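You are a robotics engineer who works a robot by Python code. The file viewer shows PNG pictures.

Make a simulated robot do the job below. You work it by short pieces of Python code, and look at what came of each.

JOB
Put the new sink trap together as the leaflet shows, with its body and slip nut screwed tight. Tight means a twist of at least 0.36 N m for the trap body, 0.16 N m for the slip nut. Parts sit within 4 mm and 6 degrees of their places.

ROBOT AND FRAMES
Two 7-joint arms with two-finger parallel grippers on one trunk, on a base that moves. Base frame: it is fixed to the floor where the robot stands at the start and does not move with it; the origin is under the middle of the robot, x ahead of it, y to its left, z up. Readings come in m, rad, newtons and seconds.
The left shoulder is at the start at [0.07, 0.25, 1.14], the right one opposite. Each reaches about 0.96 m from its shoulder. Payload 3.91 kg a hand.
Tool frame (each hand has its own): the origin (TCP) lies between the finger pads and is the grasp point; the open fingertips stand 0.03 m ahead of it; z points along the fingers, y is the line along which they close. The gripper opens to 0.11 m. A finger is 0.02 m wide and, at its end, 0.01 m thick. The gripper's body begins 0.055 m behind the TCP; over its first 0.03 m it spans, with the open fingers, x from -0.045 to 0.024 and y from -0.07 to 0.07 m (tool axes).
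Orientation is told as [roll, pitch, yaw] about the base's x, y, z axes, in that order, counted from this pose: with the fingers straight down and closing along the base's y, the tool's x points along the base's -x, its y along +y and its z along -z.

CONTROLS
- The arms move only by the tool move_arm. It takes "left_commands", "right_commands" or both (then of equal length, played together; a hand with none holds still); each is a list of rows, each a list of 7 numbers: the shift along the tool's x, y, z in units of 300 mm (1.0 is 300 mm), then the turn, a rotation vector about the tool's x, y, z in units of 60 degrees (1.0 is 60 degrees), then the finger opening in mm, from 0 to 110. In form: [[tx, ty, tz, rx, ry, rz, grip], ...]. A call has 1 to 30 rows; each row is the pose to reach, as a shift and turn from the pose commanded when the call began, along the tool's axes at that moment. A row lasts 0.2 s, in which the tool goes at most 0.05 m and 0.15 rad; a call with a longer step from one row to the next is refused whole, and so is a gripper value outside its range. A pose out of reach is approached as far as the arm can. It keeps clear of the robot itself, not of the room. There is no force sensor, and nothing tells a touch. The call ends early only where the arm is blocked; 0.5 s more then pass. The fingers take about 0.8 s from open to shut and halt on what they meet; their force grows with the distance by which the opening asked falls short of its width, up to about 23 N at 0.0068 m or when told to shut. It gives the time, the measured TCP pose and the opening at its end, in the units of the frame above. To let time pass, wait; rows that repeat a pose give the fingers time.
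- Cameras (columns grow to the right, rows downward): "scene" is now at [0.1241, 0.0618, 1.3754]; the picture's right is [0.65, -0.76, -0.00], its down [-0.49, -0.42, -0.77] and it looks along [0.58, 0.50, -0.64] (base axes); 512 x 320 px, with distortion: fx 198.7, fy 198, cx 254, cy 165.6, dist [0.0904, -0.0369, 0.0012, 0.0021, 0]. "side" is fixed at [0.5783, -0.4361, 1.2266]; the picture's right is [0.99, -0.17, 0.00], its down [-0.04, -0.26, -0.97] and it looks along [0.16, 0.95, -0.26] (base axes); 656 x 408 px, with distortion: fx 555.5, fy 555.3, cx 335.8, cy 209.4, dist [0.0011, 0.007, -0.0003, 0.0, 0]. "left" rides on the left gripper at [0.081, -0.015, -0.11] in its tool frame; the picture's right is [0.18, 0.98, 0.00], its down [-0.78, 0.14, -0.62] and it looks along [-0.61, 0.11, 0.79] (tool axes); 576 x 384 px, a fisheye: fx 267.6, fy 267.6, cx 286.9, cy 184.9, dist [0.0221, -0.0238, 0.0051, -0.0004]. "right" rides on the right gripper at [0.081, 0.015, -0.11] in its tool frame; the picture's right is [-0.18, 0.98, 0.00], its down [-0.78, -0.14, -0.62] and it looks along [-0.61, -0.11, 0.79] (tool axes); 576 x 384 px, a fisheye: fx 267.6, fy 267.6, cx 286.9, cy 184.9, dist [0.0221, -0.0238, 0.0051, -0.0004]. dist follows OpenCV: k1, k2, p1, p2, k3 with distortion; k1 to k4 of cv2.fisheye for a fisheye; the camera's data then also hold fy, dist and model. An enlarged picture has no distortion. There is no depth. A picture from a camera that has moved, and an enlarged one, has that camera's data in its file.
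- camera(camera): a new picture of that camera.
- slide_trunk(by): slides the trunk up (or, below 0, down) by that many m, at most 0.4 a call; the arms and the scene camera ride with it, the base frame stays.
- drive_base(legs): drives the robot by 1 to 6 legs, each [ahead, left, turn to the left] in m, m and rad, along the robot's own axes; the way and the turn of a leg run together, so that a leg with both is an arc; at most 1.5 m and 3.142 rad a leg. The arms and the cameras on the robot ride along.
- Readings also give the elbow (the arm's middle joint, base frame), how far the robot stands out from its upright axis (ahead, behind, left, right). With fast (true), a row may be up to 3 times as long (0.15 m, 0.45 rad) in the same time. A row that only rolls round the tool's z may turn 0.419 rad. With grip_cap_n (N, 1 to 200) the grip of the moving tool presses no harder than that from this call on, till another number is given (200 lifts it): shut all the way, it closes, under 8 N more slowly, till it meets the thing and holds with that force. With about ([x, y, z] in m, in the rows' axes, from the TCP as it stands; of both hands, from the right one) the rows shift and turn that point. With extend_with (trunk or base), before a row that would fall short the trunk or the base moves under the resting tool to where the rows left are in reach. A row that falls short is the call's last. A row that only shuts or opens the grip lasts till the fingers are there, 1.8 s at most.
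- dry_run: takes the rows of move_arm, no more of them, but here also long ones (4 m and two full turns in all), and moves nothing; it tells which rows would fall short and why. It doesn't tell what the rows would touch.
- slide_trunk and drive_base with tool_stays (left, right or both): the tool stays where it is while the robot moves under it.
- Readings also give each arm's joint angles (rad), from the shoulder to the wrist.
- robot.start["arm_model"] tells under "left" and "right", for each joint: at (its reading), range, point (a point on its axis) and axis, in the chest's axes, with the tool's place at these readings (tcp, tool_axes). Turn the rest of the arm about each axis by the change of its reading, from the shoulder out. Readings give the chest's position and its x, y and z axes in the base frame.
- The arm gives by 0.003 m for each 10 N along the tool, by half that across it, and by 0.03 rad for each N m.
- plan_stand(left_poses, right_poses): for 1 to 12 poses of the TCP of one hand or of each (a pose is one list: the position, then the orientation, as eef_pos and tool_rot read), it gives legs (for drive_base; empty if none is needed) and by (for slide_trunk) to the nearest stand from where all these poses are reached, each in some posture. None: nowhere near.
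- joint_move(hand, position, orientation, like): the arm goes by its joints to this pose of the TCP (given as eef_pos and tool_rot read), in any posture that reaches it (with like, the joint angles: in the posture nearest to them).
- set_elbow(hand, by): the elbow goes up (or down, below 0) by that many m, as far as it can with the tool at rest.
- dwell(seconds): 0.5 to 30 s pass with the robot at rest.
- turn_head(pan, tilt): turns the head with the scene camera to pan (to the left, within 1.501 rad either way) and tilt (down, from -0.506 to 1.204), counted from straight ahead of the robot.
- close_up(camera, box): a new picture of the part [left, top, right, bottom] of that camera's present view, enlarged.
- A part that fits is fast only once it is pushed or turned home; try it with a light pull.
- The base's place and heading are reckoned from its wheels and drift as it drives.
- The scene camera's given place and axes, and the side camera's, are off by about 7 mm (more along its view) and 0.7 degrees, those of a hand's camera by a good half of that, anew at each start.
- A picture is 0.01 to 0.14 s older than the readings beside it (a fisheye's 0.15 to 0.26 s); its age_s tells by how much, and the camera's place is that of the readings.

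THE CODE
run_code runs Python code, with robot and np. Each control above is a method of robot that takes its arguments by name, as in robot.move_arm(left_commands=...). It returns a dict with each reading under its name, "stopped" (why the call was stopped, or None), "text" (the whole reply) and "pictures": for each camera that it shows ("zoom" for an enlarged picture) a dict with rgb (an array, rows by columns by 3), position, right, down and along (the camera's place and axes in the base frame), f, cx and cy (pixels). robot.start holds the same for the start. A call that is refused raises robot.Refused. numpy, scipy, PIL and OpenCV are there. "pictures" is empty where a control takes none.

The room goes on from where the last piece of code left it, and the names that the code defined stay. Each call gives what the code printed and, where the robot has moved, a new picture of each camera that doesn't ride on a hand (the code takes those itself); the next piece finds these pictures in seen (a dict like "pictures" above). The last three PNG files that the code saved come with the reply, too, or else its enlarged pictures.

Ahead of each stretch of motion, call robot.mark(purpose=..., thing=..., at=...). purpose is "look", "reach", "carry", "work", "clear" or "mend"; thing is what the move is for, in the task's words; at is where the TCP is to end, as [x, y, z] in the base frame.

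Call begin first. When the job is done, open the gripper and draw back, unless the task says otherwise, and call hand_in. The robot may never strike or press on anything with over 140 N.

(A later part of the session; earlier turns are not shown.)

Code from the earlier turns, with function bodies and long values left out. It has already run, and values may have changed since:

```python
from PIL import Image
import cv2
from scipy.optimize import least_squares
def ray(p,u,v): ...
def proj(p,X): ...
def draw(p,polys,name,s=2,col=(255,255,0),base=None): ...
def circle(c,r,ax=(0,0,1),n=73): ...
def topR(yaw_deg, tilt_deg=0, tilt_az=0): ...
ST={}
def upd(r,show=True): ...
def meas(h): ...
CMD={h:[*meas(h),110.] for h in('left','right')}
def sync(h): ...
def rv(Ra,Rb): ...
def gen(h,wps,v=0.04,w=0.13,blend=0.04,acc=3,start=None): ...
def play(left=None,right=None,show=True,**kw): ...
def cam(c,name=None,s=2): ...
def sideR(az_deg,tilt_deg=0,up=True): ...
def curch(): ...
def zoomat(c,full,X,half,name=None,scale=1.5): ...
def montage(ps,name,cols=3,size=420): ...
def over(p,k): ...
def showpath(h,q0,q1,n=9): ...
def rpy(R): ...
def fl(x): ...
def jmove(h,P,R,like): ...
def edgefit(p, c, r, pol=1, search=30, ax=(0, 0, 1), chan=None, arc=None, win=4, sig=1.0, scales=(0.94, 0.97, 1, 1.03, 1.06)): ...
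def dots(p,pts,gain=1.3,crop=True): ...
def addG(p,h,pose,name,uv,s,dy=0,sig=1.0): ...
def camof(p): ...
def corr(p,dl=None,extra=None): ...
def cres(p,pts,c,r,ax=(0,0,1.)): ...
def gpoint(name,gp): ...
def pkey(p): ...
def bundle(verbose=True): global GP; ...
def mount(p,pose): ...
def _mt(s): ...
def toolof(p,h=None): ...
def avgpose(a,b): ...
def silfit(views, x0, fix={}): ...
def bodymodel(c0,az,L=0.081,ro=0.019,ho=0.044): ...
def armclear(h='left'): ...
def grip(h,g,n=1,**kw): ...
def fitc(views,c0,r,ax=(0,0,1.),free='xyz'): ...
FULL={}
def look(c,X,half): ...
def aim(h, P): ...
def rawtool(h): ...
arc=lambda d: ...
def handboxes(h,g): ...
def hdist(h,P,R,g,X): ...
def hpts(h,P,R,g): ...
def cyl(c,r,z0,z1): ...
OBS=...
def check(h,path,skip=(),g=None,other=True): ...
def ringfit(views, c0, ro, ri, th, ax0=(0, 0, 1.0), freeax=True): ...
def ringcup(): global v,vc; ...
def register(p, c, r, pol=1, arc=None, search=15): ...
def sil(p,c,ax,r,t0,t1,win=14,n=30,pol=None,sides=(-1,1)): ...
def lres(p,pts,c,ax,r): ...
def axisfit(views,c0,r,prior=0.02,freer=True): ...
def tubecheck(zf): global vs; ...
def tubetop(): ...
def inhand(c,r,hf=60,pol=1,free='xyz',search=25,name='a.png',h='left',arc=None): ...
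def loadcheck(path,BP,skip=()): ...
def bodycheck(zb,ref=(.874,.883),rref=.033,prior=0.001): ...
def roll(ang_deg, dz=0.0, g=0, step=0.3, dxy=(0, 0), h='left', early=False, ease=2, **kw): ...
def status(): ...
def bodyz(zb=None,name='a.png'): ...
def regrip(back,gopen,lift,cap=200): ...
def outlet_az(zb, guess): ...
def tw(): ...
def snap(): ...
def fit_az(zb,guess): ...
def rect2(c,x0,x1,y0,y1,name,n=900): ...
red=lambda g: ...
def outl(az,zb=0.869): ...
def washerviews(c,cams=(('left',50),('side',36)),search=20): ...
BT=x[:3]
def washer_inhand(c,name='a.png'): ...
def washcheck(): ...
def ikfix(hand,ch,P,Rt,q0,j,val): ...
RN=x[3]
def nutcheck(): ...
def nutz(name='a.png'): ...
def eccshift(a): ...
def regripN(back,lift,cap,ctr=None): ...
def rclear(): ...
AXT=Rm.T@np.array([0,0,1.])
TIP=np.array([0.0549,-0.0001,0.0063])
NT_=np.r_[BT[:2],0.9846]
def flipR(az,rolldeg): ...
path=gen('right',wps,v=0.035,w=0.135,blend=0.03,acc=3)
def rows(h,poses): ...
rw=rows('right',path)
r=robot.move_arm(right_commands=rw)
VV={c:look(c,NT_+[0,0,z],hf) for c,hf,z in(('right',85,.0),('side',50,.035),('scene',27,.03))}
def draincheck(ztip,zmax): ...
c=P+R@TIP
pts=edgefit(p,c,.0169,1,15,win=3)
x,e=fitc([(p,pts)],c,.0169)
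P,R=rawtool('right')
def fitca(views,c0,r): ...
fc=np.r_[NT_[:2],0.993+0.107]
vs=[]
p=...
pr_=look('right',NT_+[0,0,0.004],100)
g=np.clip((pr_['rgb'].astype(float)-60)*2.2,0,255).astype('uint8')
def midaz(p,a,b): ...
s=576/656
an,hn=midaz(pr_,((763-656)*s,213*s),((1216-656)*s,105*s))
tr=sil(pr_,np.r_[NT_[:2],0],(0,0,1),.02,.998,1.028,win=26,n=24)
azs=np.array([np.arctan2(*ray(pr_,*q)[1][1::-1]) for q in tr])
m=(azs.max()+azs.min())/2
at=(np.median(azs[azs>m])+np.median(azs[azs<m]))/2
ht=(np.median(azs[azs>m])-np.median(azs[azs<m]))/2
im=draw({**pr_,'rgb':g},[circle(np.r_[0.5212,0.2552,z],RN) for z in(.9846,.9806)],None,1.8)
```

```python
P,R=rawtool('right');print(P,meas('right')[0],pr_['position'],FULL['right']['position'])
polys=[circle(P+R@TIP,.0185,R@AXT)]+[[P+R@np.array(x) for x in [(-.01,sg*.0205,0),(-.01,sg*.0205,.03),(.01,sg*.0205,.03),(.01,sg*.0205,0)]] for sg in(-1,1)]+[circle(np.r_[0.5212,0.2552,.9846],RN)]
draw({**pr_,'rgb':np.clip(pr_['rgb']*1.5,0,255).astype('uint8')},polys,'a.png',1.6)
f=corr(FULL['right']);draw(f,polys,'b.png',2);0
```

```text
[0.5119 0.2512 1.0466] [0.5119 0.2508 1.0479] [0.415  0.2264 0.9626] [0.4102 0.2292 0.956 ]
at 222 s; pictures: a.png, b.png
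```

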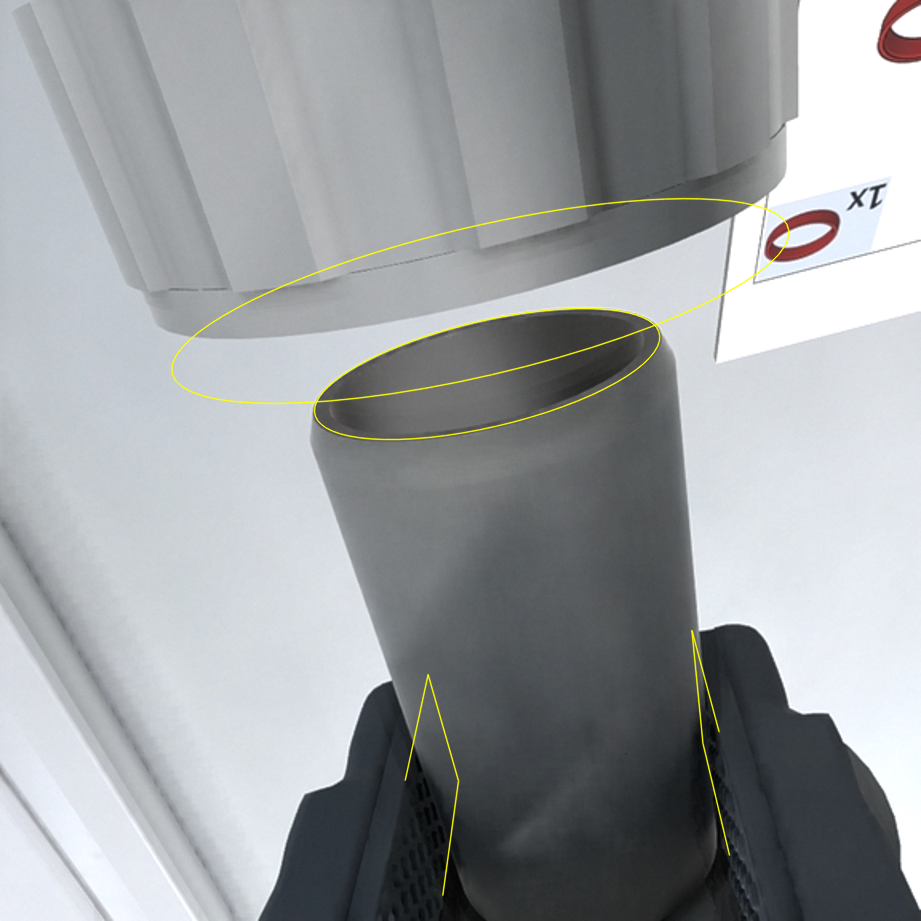

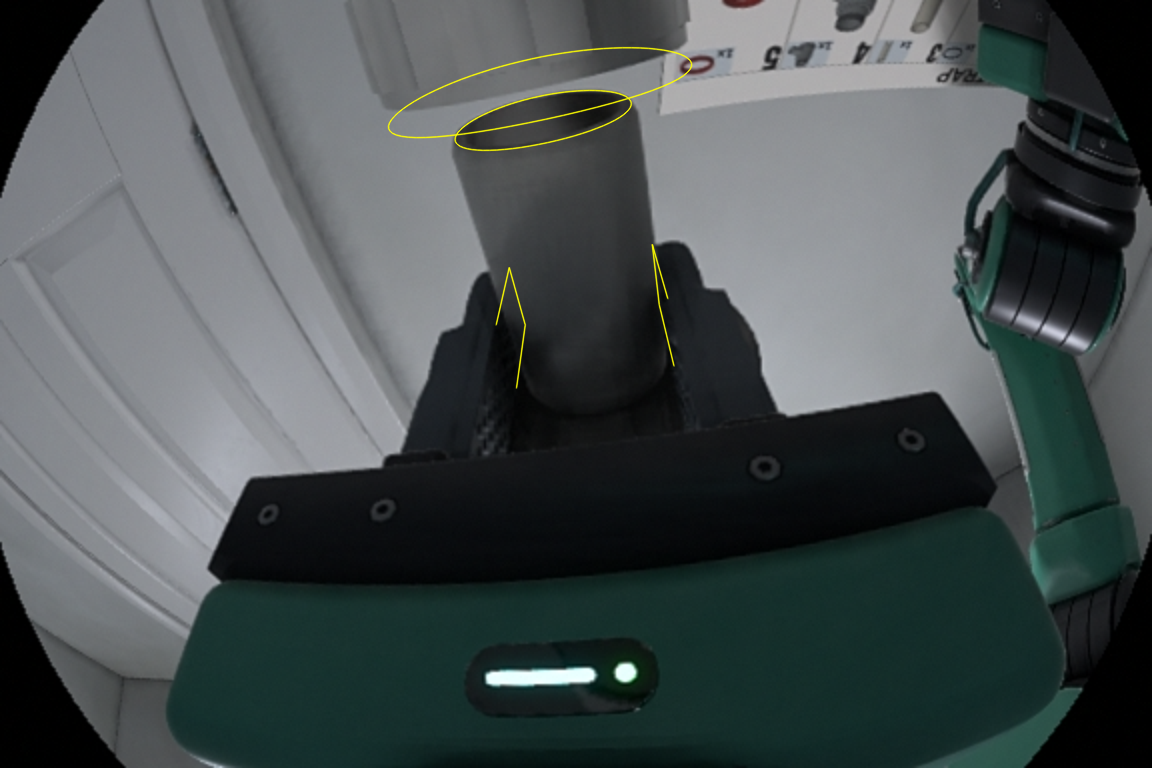

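```python
P0=CMD['right'][0].copy()
pth=gen('right',[(P0+[-0.0006,0.0003,-0.004],None,0),(P0+[-0.0006,0.0003,-0.0125],None,0)],v=0.0025,acc=1,blend=0.001)
play(right=pth+[pth[-1]],show=False);status()
def drainlook():
    ps=look('side',NT_+[0,0,.012],36);pr_=look('right',NT_+[0,0,0.004],100)
    ns=edgefit(ps,NT_,RN,-1,8,win=2.5,scales=(1,),arc=lambda d:d[:,1]<0.004);print('nut',fitc([(ps,ns)],NT_,RN,free='xz'))
    P,R=meas('right');fc=P+R@TIP+[0,0,0.107];p=look('side',fc,40);pts=edgefit(p,fc,.0428,-1,10,win=3,scales=(1,));x,e=fitc([(p,pts)],np.r_[BT[:2],fc[2]],.0428,free='xz');print('mouth',x,e,'by hand',fc)
    montage([dots(ps,ns,1.2,False),draw(pr_,[circle(np.r_[0.5212,0.2552,.9846],RN)],None,1)],'a.png',2,656)
drainlook()
```

```text
left [0.4988 0.4955 0.9179] d [ 0.5  0.4 -0.1] rot [ 0.002  -0.003   0.0012] g 0.0362 j7 0.342 | right [0.5113 0.2512 1.0369] d [ 1.1 -0.6  3.7] rot [-0.0044  0.0058  0.0006] g 0.0394 j7 2.047 | 
nut (array([0.5206, 0.2552, 0.9846, 0.0305]), 0.22)
mouth [0.5213 0.2552 1.0884 0.0428] 0.41 by hand [0.5216 0.2549 1.0897]
at 224 s; pictures: scene, side, a.png
```

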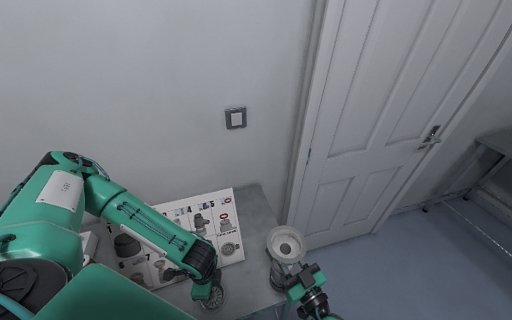

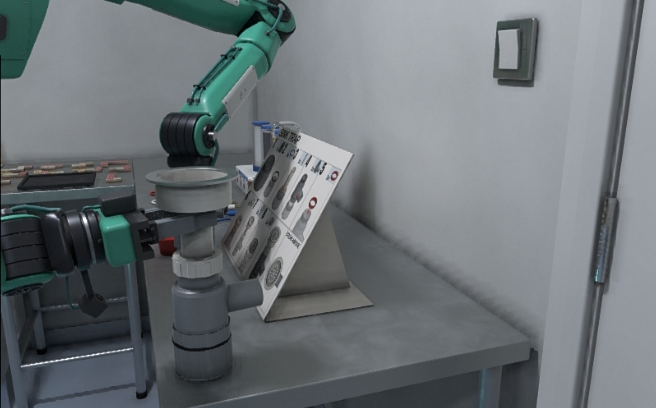

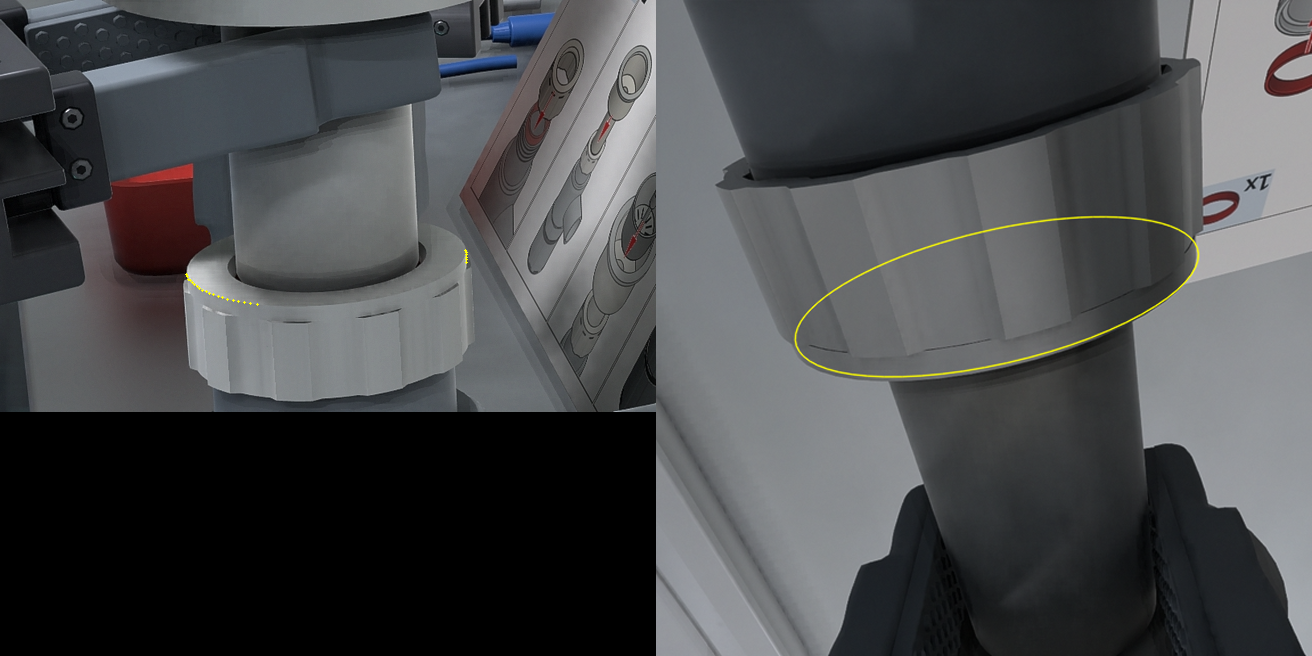

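```python
P0=CMD['right'][0].copy()
pth=gen('right',[(P0+[-0.0004,0.0002,-0.008],None,0)],v=0.002,acc=1)
play(right=pth+[pth[-1]],show=False);status();drainlook()
```

```text
left [0.4988 0.4955 0.9179] d [ 0.5  0.4 -0.1] rot [ 0.002  -0.003   0.0012] g 0.0362 j7 0.342 | right [0.5101 0.2509 1.0271] d [ 0.3 -1.1  1.9] rot [-0.0036  0.0048  0.0004] g 0.0394 j7 2.07 | 
nut (array([0.5206, 0.2552, 0.9845, 0.0305]), 0.32)
mouth [0.5209 0.2552 1.0798 0.0428] 0.27 by hand [0.5204 0.2546 1.0799]
at 225 s; pictures: scene, side, a.png
```

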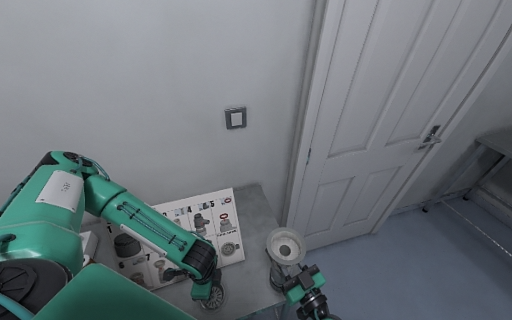

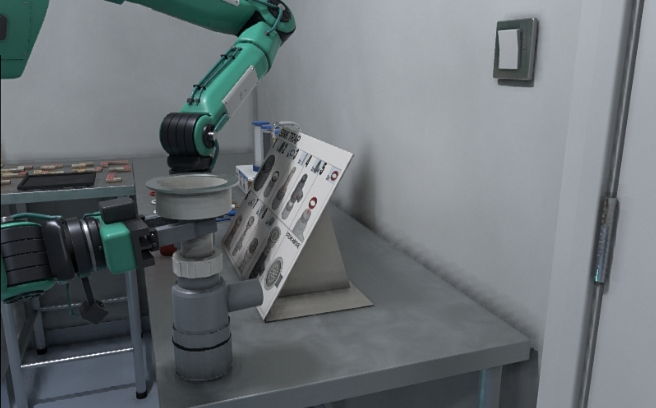

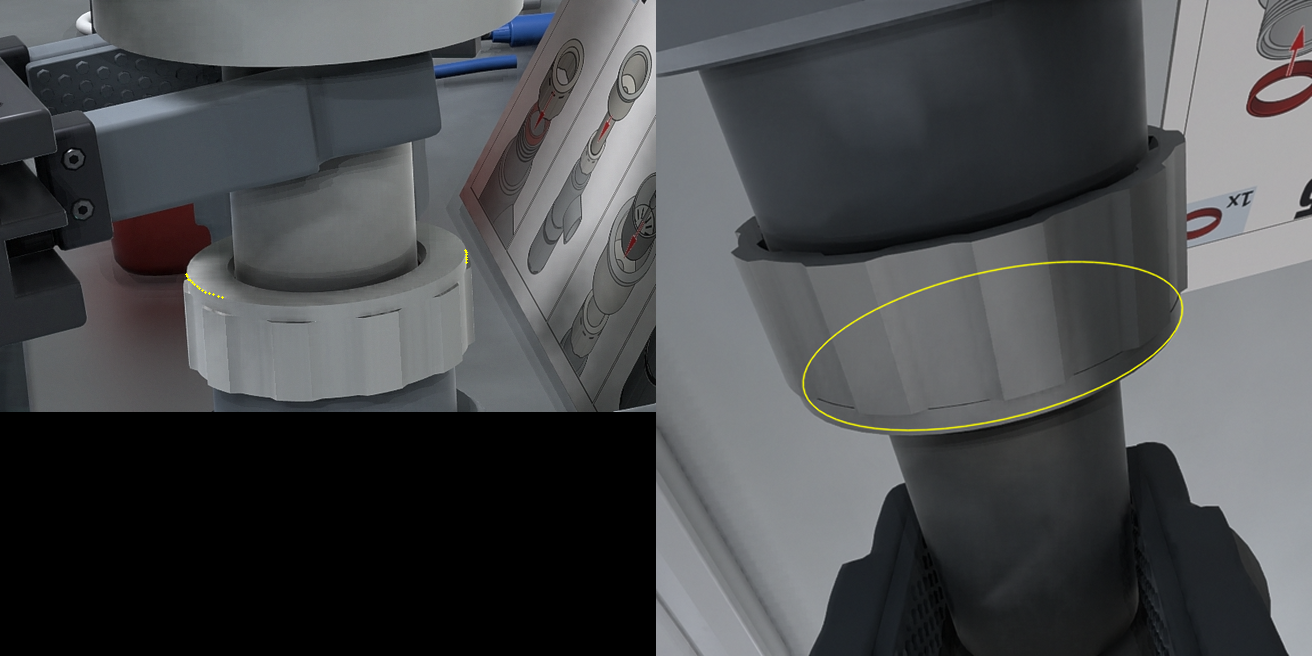

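```python
P0=CMD['right'][0].copy()
pth=gen('right',[(P0+[0,0,-0.021],None,0)],v=0.0035,acc=1.5)
play(right=pth+[pth[-1]],show=False);status();drainlook()
```

```text
left [0.4989 0.4956 0.9179] d [ 0.6  0.5 -0.1] rot [ 0.002  -0.003   0.0012] g 0.0362 j7 0.342 | right [0.5113 0.2514 1.0065] d [ 1.5 -0.6  2.3] rot [-0.0066  0.0028  0.0002] g 0.0394 j7 2.128 | 
nut (array([0.5226, 0.2552, 0.9824, 0.0305]), 0.47)
mouth [0.5213 0.2552 1.0599 0.0428] 0.47 by hand [0.5217 0.2552 1.0594]
at 227 s; pictures: scene, side, a.png
```

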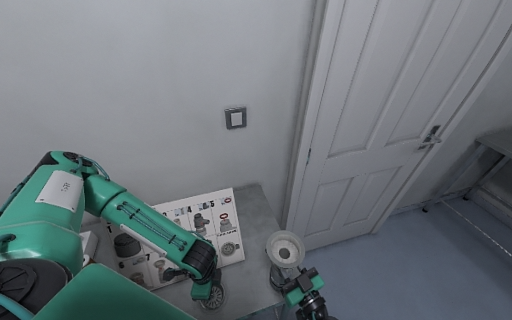

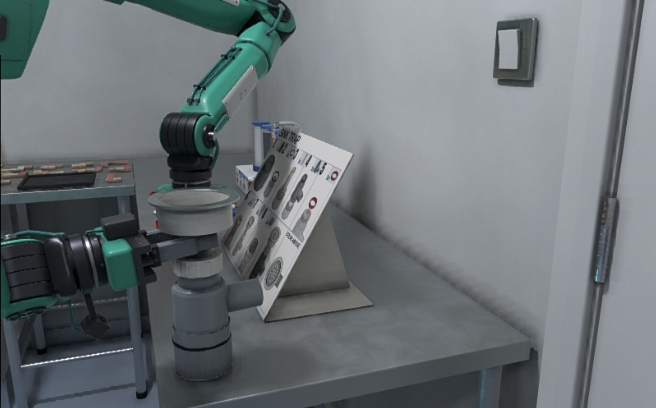

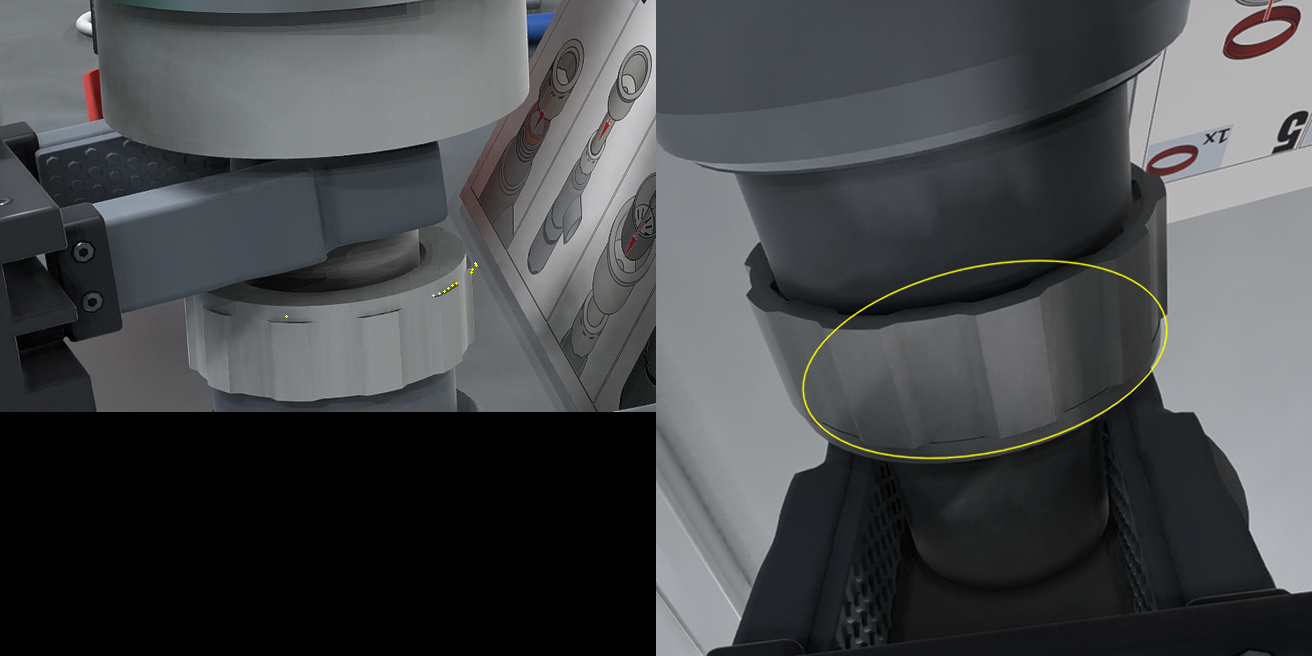

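```python
P0=CMD['right'][0].copy()
pth=gen('right',[(P0+[-0.0003,0,-0.0095],None,0)],v=0.002,acc=1)
play(right=pth+[pth[-1]],show=False);status();drainlook()
Image.fromarray(look('scene',np.r_[BT[:2],1.03],27)['rgb']).resize((1024,640)).save('b.png')
```

```text
left [0.4985 0.4955 0.9179] d [ 0.2  0.4 -0.1] rot [ 0.002  -0.003   0.0012] g 0.0362 j7 0.342 | right [0.5105 0.2504 0.9988] d [ 1.  -1.6  4.1] rot [ 0.0016 -0.0012  0.0005] g 0.0394 j7 2.155 | 
nut (array([0.5223, 0.2552, 0.9824, 0.0305]), 0.72)
mouth [0.5213 0.2552 1.0521 0.0428] 0.69 by hand [0.5211 0.2542 1.0517]
at 229 s; pictures: scene, side, a.png, b.png
```

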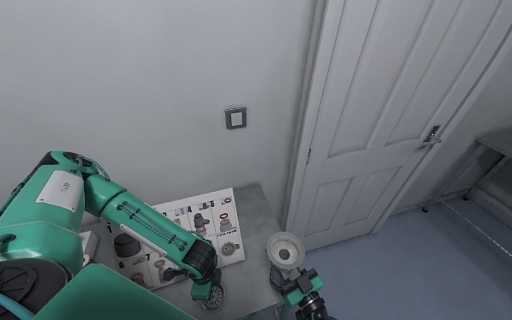

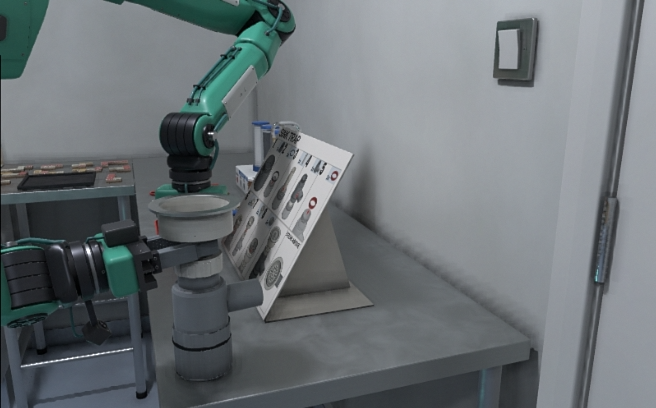

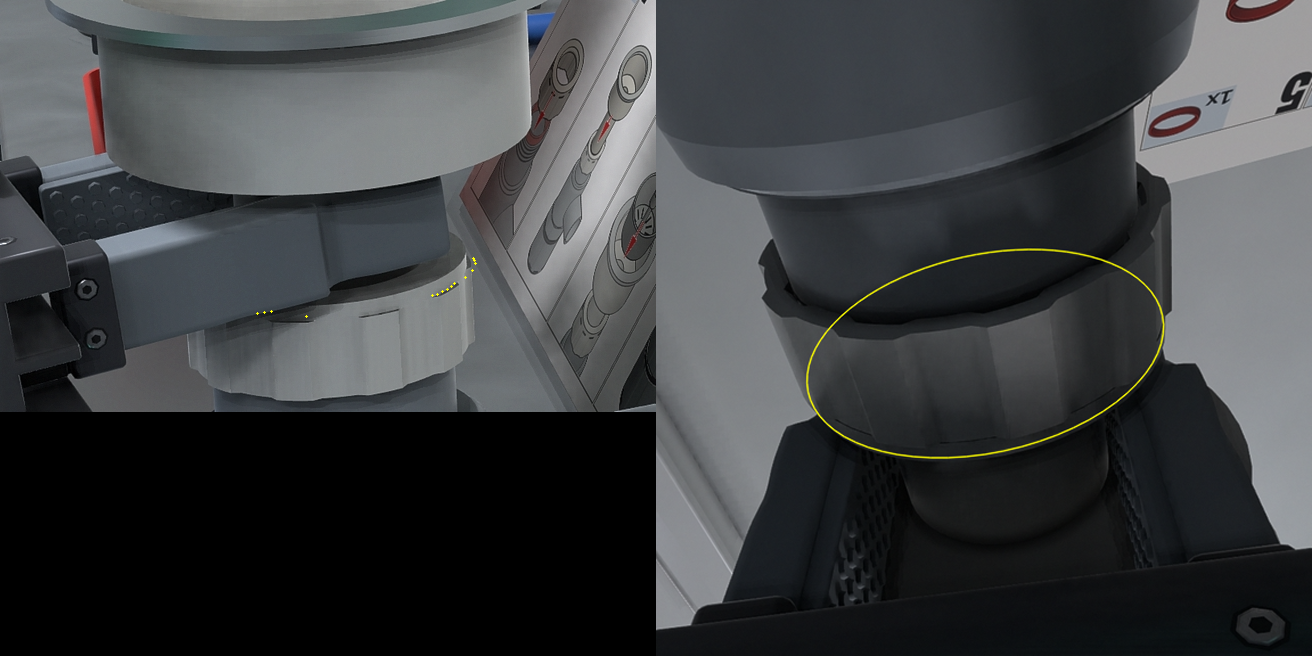

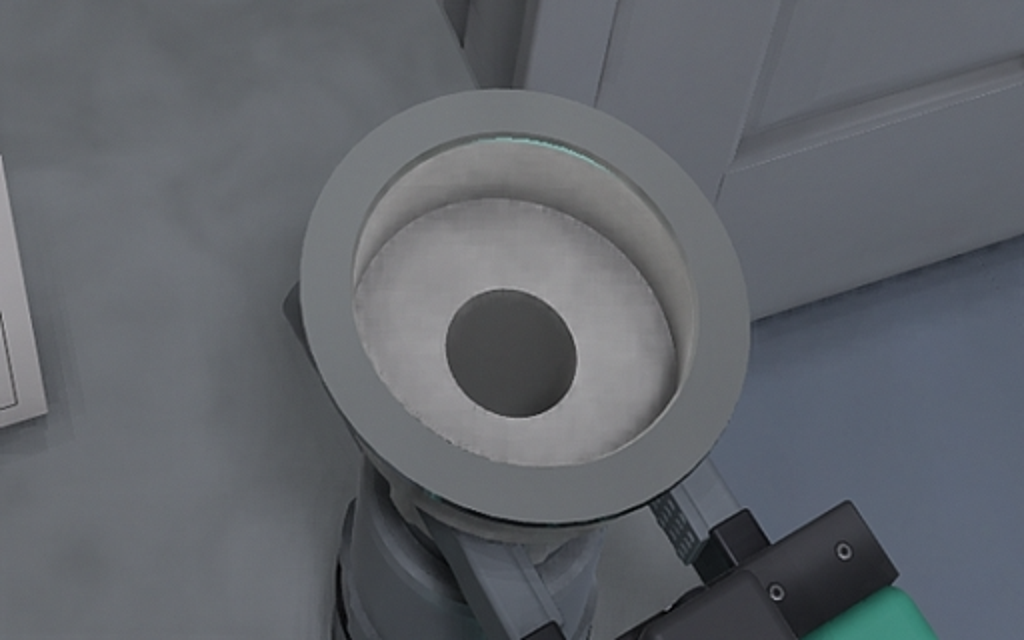

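```python
print(CMD)
print({k:(np.shape(v)) for k,v in OBS.items()})
status()
```

```text
{'left': [array([0.4983, 0.4951, 0.918 ]), array([[ 0.1702,  0.9854,  0.    ],
       [ 0.9854, -0.1702,  0.    ],
       [ 0.    ,  0.    , -1.    ]]), 36.0], 'right': [array([0.5095, 0.252 , 0.9947]), array([[ 0.0849, -0.3453,  0.9346],
       [ 0.0312,  0.9385,  0.3439],
       [-0.9959,  0.    ,  0.0905]]), 0.0]}
{'leaf': (1800, 3), 'strainer': (125, 3), 'switch': (64, 3), 'asm': (675, 3), 'tray': (288, 3)}
left [0.4985 0.4955 0.9179] d [ 0.2  0.4 -0.1] rot [ 0.002  -0.003   0.0012] g 0.0362 j7 0.342 | right [0.5105 0.2504 0.9988] d [ 1.  -1.6  4.1] rot [ 0.0016 -0.0012  0.0005] g 0.0394 j7 2.155 |
at 229 s; pictures: none, as the robot has not moved
```

```python
ps=look('side',np.r_[0.5213,0.2552,0.95],110)
pl=robot.close_up(camera='side',box=[150,60,520,330])['pictures']['zoom']
pc=look('scene',np.r_[0.5213,0.2552,0.95],60)
pL=cam('left')
Image.fromarray(ps['rgb']).save('a.png');Image.fromarray(pl['rgb']).save('b.png');montage([pc['rgb'],pL['rgb']],'c.png',2,600)
```

```text
at 229 s; pictures: a.png, b.png, c.png
```

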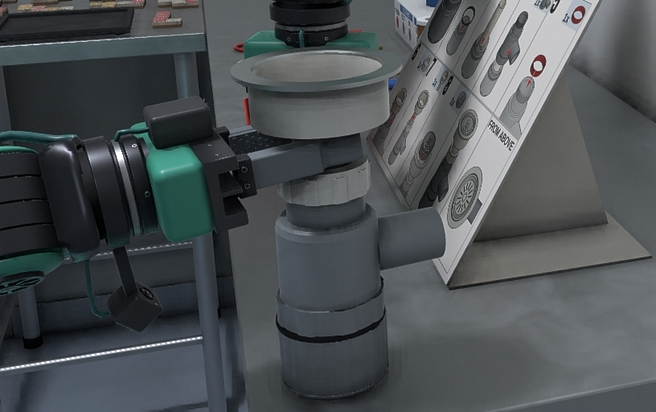

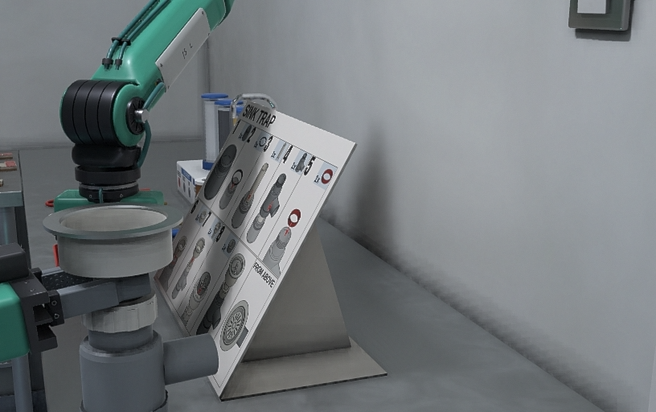

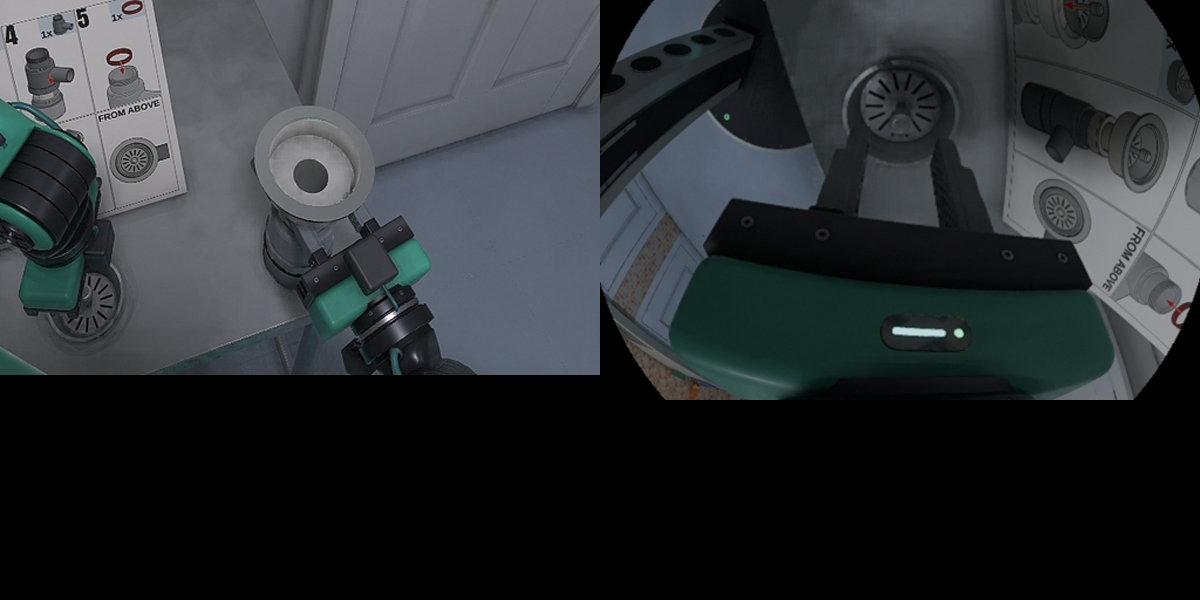

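```python
ps=look('side',np.r_[0.5213,0.2552,0.99],34)
pr=look('right',np.r_[0.5213,0.2552,0.99],90)
pz=robot.close_up(camera='left',box=[390,50,560,215])['pictures']['zoom']
def bright(a,g=0.6): return (255*(a/255.)**g).astype(np.uint8)
Image.fromarray(bright(ps['rgb'])).save('a.png');Image.fromarray(bright(pr['rgb'])).save('b.png');Image.fromarray(bright(pz['rgb'])).save('c.png')
```

```text
at 229 s; pictures: a.png, b.png, c.png
```

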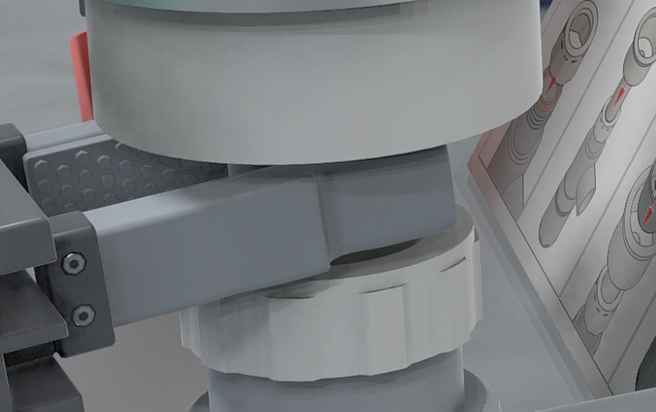

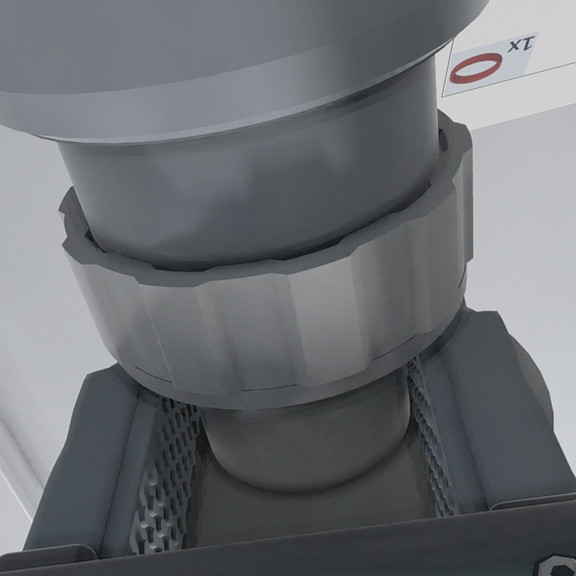

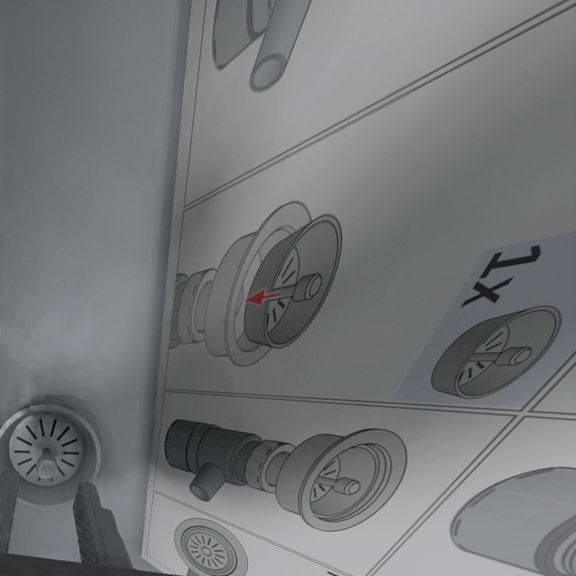

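```python
def asmz(name=None):
    ps=look('side',NT_+[0,0,.012],36)
    ns=edgefit(ps,NT_,RN,-1,8,win=2.5,scales=(1,),arc=lambda d:d[:,1]<0.004);a=fitc([(ps,ns)],NT_,RN,free='xz')
    fc=np.r_[BT[:2],1.053];p=look('side',fc,40);pts=edgefit(p,fc,.0428,-1,22,win=3,scales=(1,));b=fitc([(p,pts)],fc,.0428,free='xz')
    print('nut',a,'mouth',b)
    return p,pts
def fixz(X,half): return robot.close_up(camera='side',box=half)['pictures']['zoom']['rgb']
asmz()
f=cam('side');uv=proj(corr({**f,'cam':'side'}),np.array([[0.5213,0.2552,0.82],[0.5213,0.2552,0.985]]));print(uv)
BOXB=[int(uv[0,0]-60),int(min(uv[0,1]+20,408)-76),int(uv[0,0]+60),int(min(uv[0,1]+20,408))]
BOXN=[int(uv[1,0]-60),int(uv[1,1]-38),int(uv[1,0]+60),int(uv[1,1]+38)]
b0,n0=fixz(0,BOXB),fixz(0,BOXN)
P,R,g=CMD['right'];PD0=P.copy()
robot.mark(purpose='work',thing='drain (light pull to try its seat)',at=fl(P+[0,0,0.006]))
play(right=[(P+[0,0,0.002],R,0),(P+[0,0,0.0045],R,0),(P+[0,0,0.006],R,0),(P+[0,0,0.006],R,0)],show=False)
status();asmz()
b1,n1=fixz(0,BOXB),fixz(0,BOXN)
montage([bright(n0),bright(n1),bright(b0),bright(b1)],'a.png',2,600)
```

```text
nut (array([0.5223, 0.2552, 0.9823, 0.0305]), 0.71) mouth (array([0.5213, 0.2552, 1.0521, 0.0428]), 0.77)
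[[204.8795 367.5302]
 [197.994  253.0602]]
left [0.4988 0.4955 0.918 ] d [0.5 0.4 0. ] rot [ 0.002  -0.003   0.0012] g 0.0362 j7 0.342 | right [0.5098 0.2513 1.0031] d [ 0.3 -0.7  2.4] rot [-0.0036  0.0048 -0.0002] g 0.0394 j7 2.135 | 
nut (array([0.5223, 0.2552, 0.9824, 0.0305]), 0.41) mouth (array([0.5211, 0.2552, 1.0563, 0.0428]), 0.45)
at 230 s; pictures: scene, side, a.png
```

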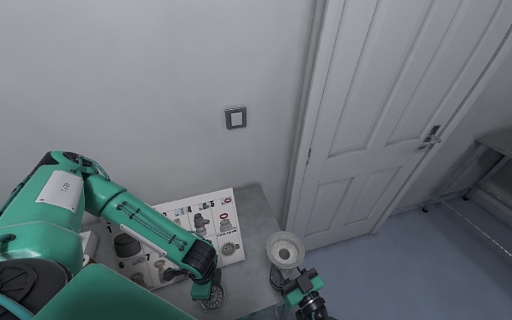

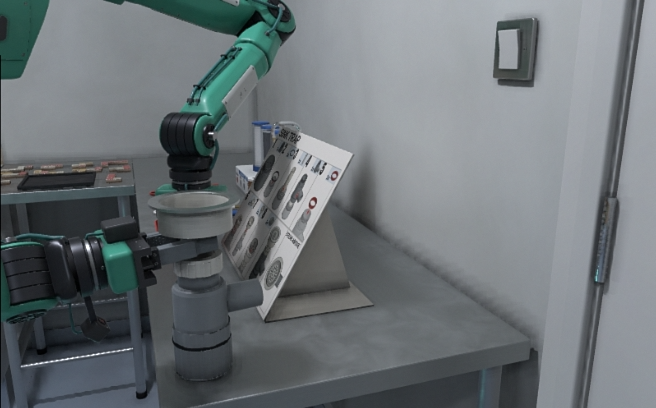

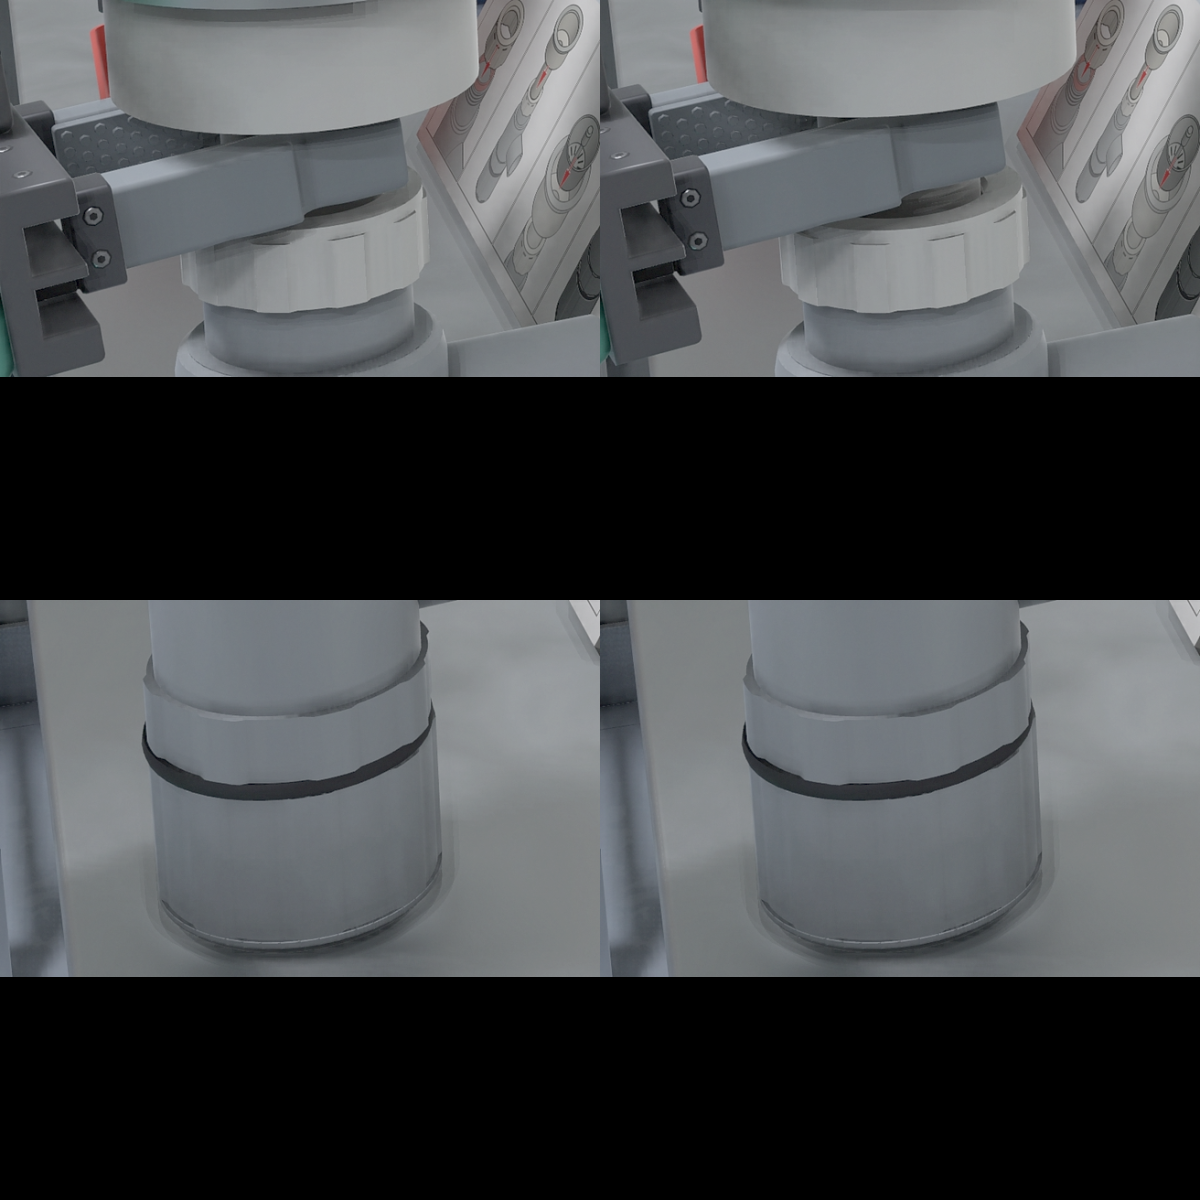

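```python
P,R,g=CMD['right']
robot.mark(purpose='work',thing='drain (grip higher on the tail to push it home)',at=fl(P))
grip('right',45,n=3)
status();asmz()
n2=fixz(0,BOXN)
pr=look('right',np.r_[0.5213,0.2552,1.0],70)
montage([bright(n1),bright(n2),bright(pr['rgb'])],'a.png',2,600)
```

```text
left [0.4988 0.4956 0.9179] d [ 0.5  0.5 -0.1] rot [ 0.002  -0.003   0.0012] g 0.0362 j7 0.342 | right [0.5101 0.2515 1.0032] d [ 0.6 -0.5  2.5] rot [-0.0064  0.0068  0.0006] g 0.0453 j7 2.133 | 
nut (array([0.5207, 0.2552, 0.9824, 0.0305]), 0.34) mouth (array([0.5203, 0.2552, 1.0526, 0.0428]), 0.69)
at 231 s; pictures: scene, side, a.png
```

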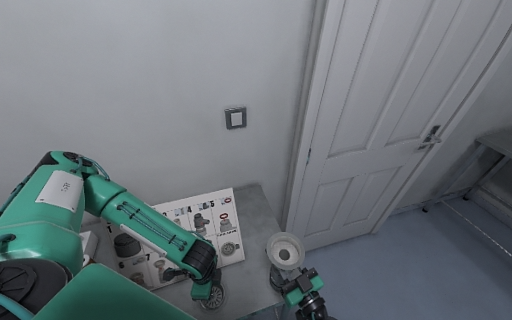

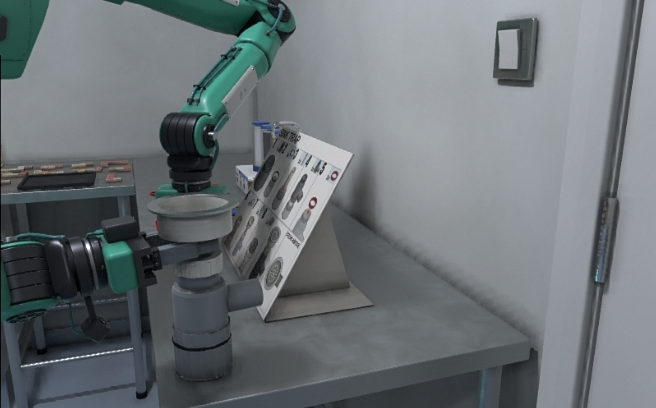

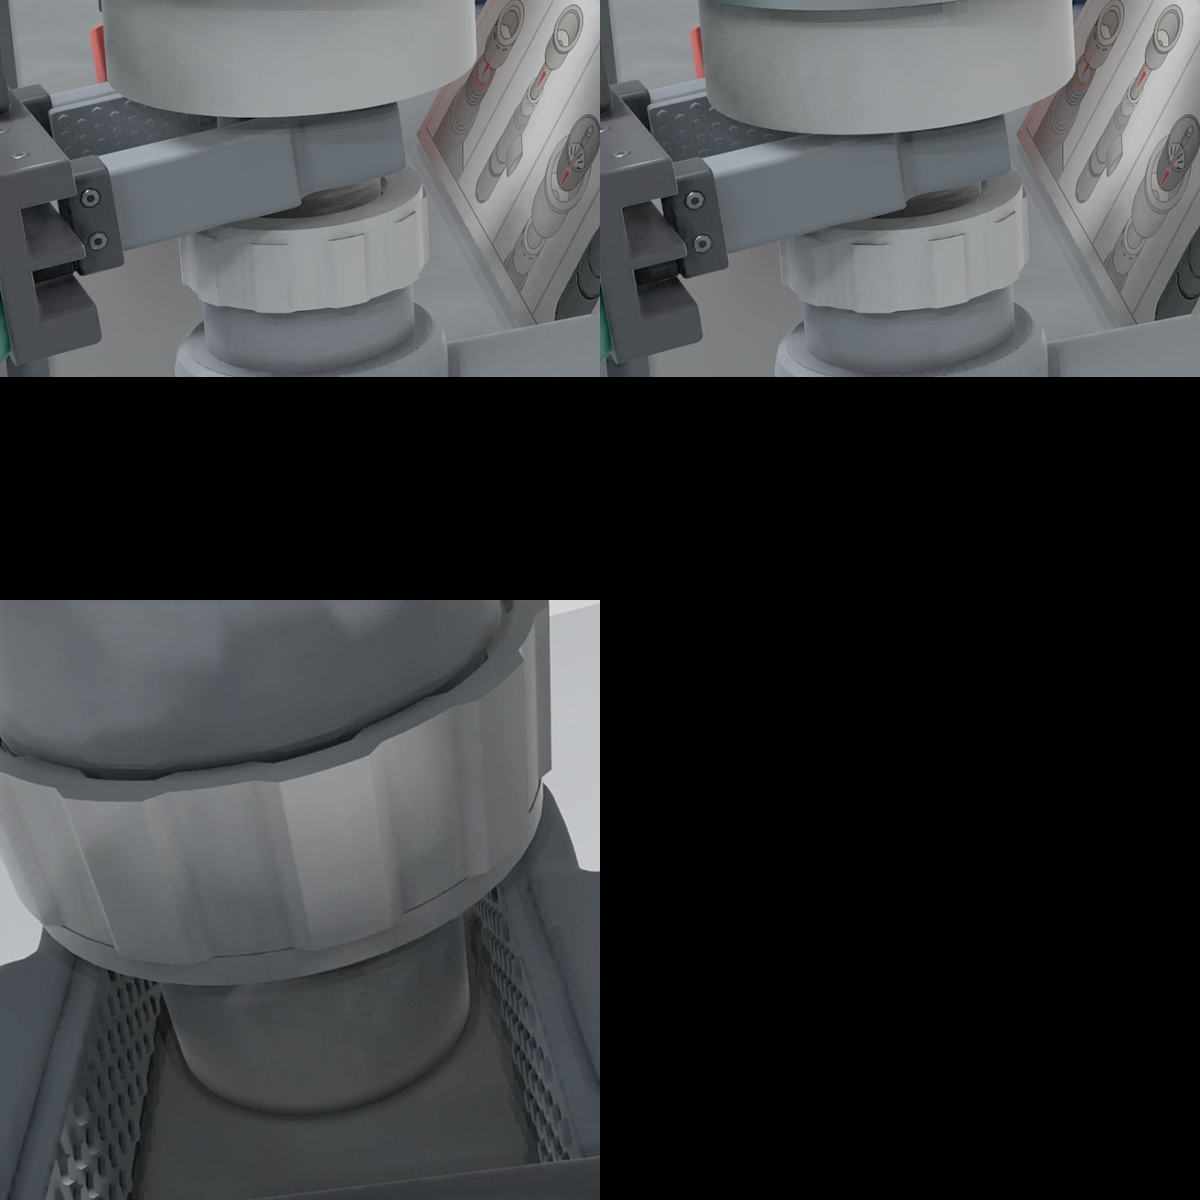

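```python
P,R,g=CMD['right']
robot.mark(purpose='work',thing='drain (push home)',at=fl(P+[0,0,-0.004]))
grip('right',0)
play(right=[(P+[0,0,-0.0015],R,0),(P+[0,0,-0.003],R,0),(P+[0,0,-0.0045],R,0),(P+[0,0,-0.0045],R,0)],show=False)
status();asmz()
n3=fixz(0,BOXN)
montage([bright(n2),bright(n3)],'a.png',2,600)
```

```text
left [0.4976 0.4951 0.918 ] d [-0.7 -0.   0. ] rot [ 0.002  -0.003   0.0012] g 0.0362 j7 0.342 | right [0.5103 0.2511 1.0026] d [ 0.8 -0.9  6.4] rot [-0.0016  0.0008 -0.0001] g 0.0393 j7 2.149 | 
nut (array([0.5223, 0.2552, 0.9822, 0.0305]), 0.58) mouth (array([0.5204, 0.2552, 1.0522, 0.0428]), 1.1)
at 232 s; pictures: scene, side, a.png
```

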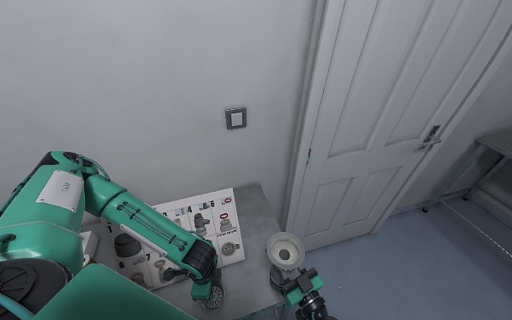

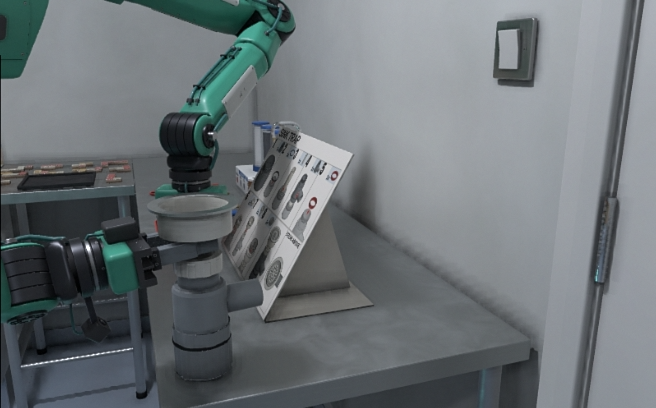

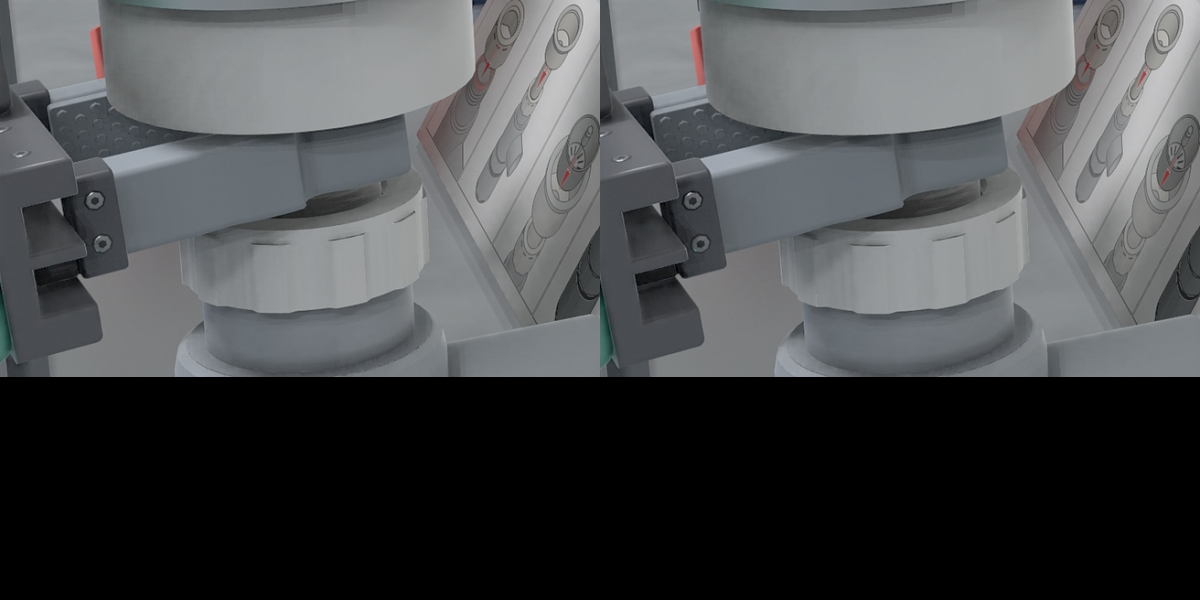

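```python
pz=robot.close_up(camera='side',box=[215,190,325,300])['pictures']['zoom']
Image.fromarray(bright(pz['rgb'],0.8)).save('a.png')
def ispic(v): return isinstance(v,dict) and 'rgb' in v
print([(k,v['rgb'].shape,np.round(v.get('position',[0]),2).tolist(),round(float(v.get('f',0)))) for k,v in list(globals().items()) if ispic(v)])
import glob;print(glob.glob('*.png'))
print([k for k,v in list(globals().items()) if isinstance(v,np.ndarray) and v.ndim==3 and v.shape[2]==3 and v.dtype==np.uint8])
```

```text
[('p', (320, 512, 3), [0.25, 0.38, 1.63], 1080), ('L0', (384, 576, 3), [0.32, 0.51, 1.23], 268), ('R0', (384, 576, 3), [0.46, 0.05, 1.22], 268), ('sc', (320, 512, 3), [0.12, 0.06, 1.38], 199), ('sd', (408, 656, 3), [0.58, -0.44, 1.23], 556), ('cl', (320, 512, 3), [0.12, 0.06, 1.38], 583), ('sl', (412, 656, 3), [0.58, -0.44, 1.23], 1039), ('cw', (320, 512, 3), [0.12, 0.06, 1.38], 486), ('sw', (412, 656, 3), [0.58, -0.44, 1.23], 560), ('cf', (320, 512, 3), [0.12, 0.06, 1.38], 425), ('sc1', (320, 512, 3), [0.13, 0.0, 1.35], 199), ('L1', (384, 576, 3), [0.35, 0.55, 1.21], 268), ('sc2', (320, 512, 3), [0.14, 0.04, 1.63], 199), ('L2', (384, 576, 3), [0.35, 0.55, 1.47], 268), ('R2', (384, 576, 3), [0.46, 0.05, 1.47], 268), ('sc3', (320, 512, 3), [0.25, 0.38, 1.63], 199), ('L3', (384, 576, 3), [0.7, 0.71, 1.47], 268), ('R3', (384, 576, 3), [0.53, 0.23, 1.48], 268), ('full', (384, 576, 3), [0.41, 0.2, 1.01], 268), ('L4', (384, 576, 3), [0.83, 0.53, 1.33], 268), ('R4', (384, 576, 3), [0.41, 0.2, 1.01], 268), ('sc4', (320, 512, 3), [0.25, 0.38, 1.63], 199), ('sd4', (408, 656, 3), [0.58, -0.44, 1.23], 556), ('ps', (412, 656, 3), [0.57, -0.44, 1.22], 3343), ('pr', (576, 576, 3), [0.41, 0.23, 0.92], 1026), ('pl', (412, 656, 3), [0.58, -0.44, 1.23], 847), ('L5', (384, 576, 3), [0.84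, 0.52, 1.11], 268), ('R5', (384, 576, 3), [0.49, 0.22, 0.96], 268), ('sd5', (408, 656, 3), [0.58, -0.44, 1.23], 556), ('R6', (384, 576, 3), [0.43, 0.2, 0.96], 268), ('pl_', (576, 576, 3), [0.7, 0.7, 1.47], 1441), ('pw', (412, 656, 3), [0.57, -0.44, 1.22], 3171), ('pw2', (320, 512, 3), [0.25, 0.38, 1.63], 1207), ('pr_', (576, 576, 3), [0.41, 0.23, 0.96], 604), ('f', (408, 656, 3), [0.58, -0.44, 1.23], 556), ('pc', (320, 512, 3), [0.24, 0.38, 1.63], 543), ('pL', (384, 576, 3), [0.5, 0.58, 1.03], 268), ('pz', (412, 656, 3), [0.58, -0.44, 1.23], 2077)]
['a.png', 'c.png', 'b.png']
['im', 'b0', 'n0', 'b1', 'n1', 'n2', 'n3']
at 232 s; pictures: a.png
```

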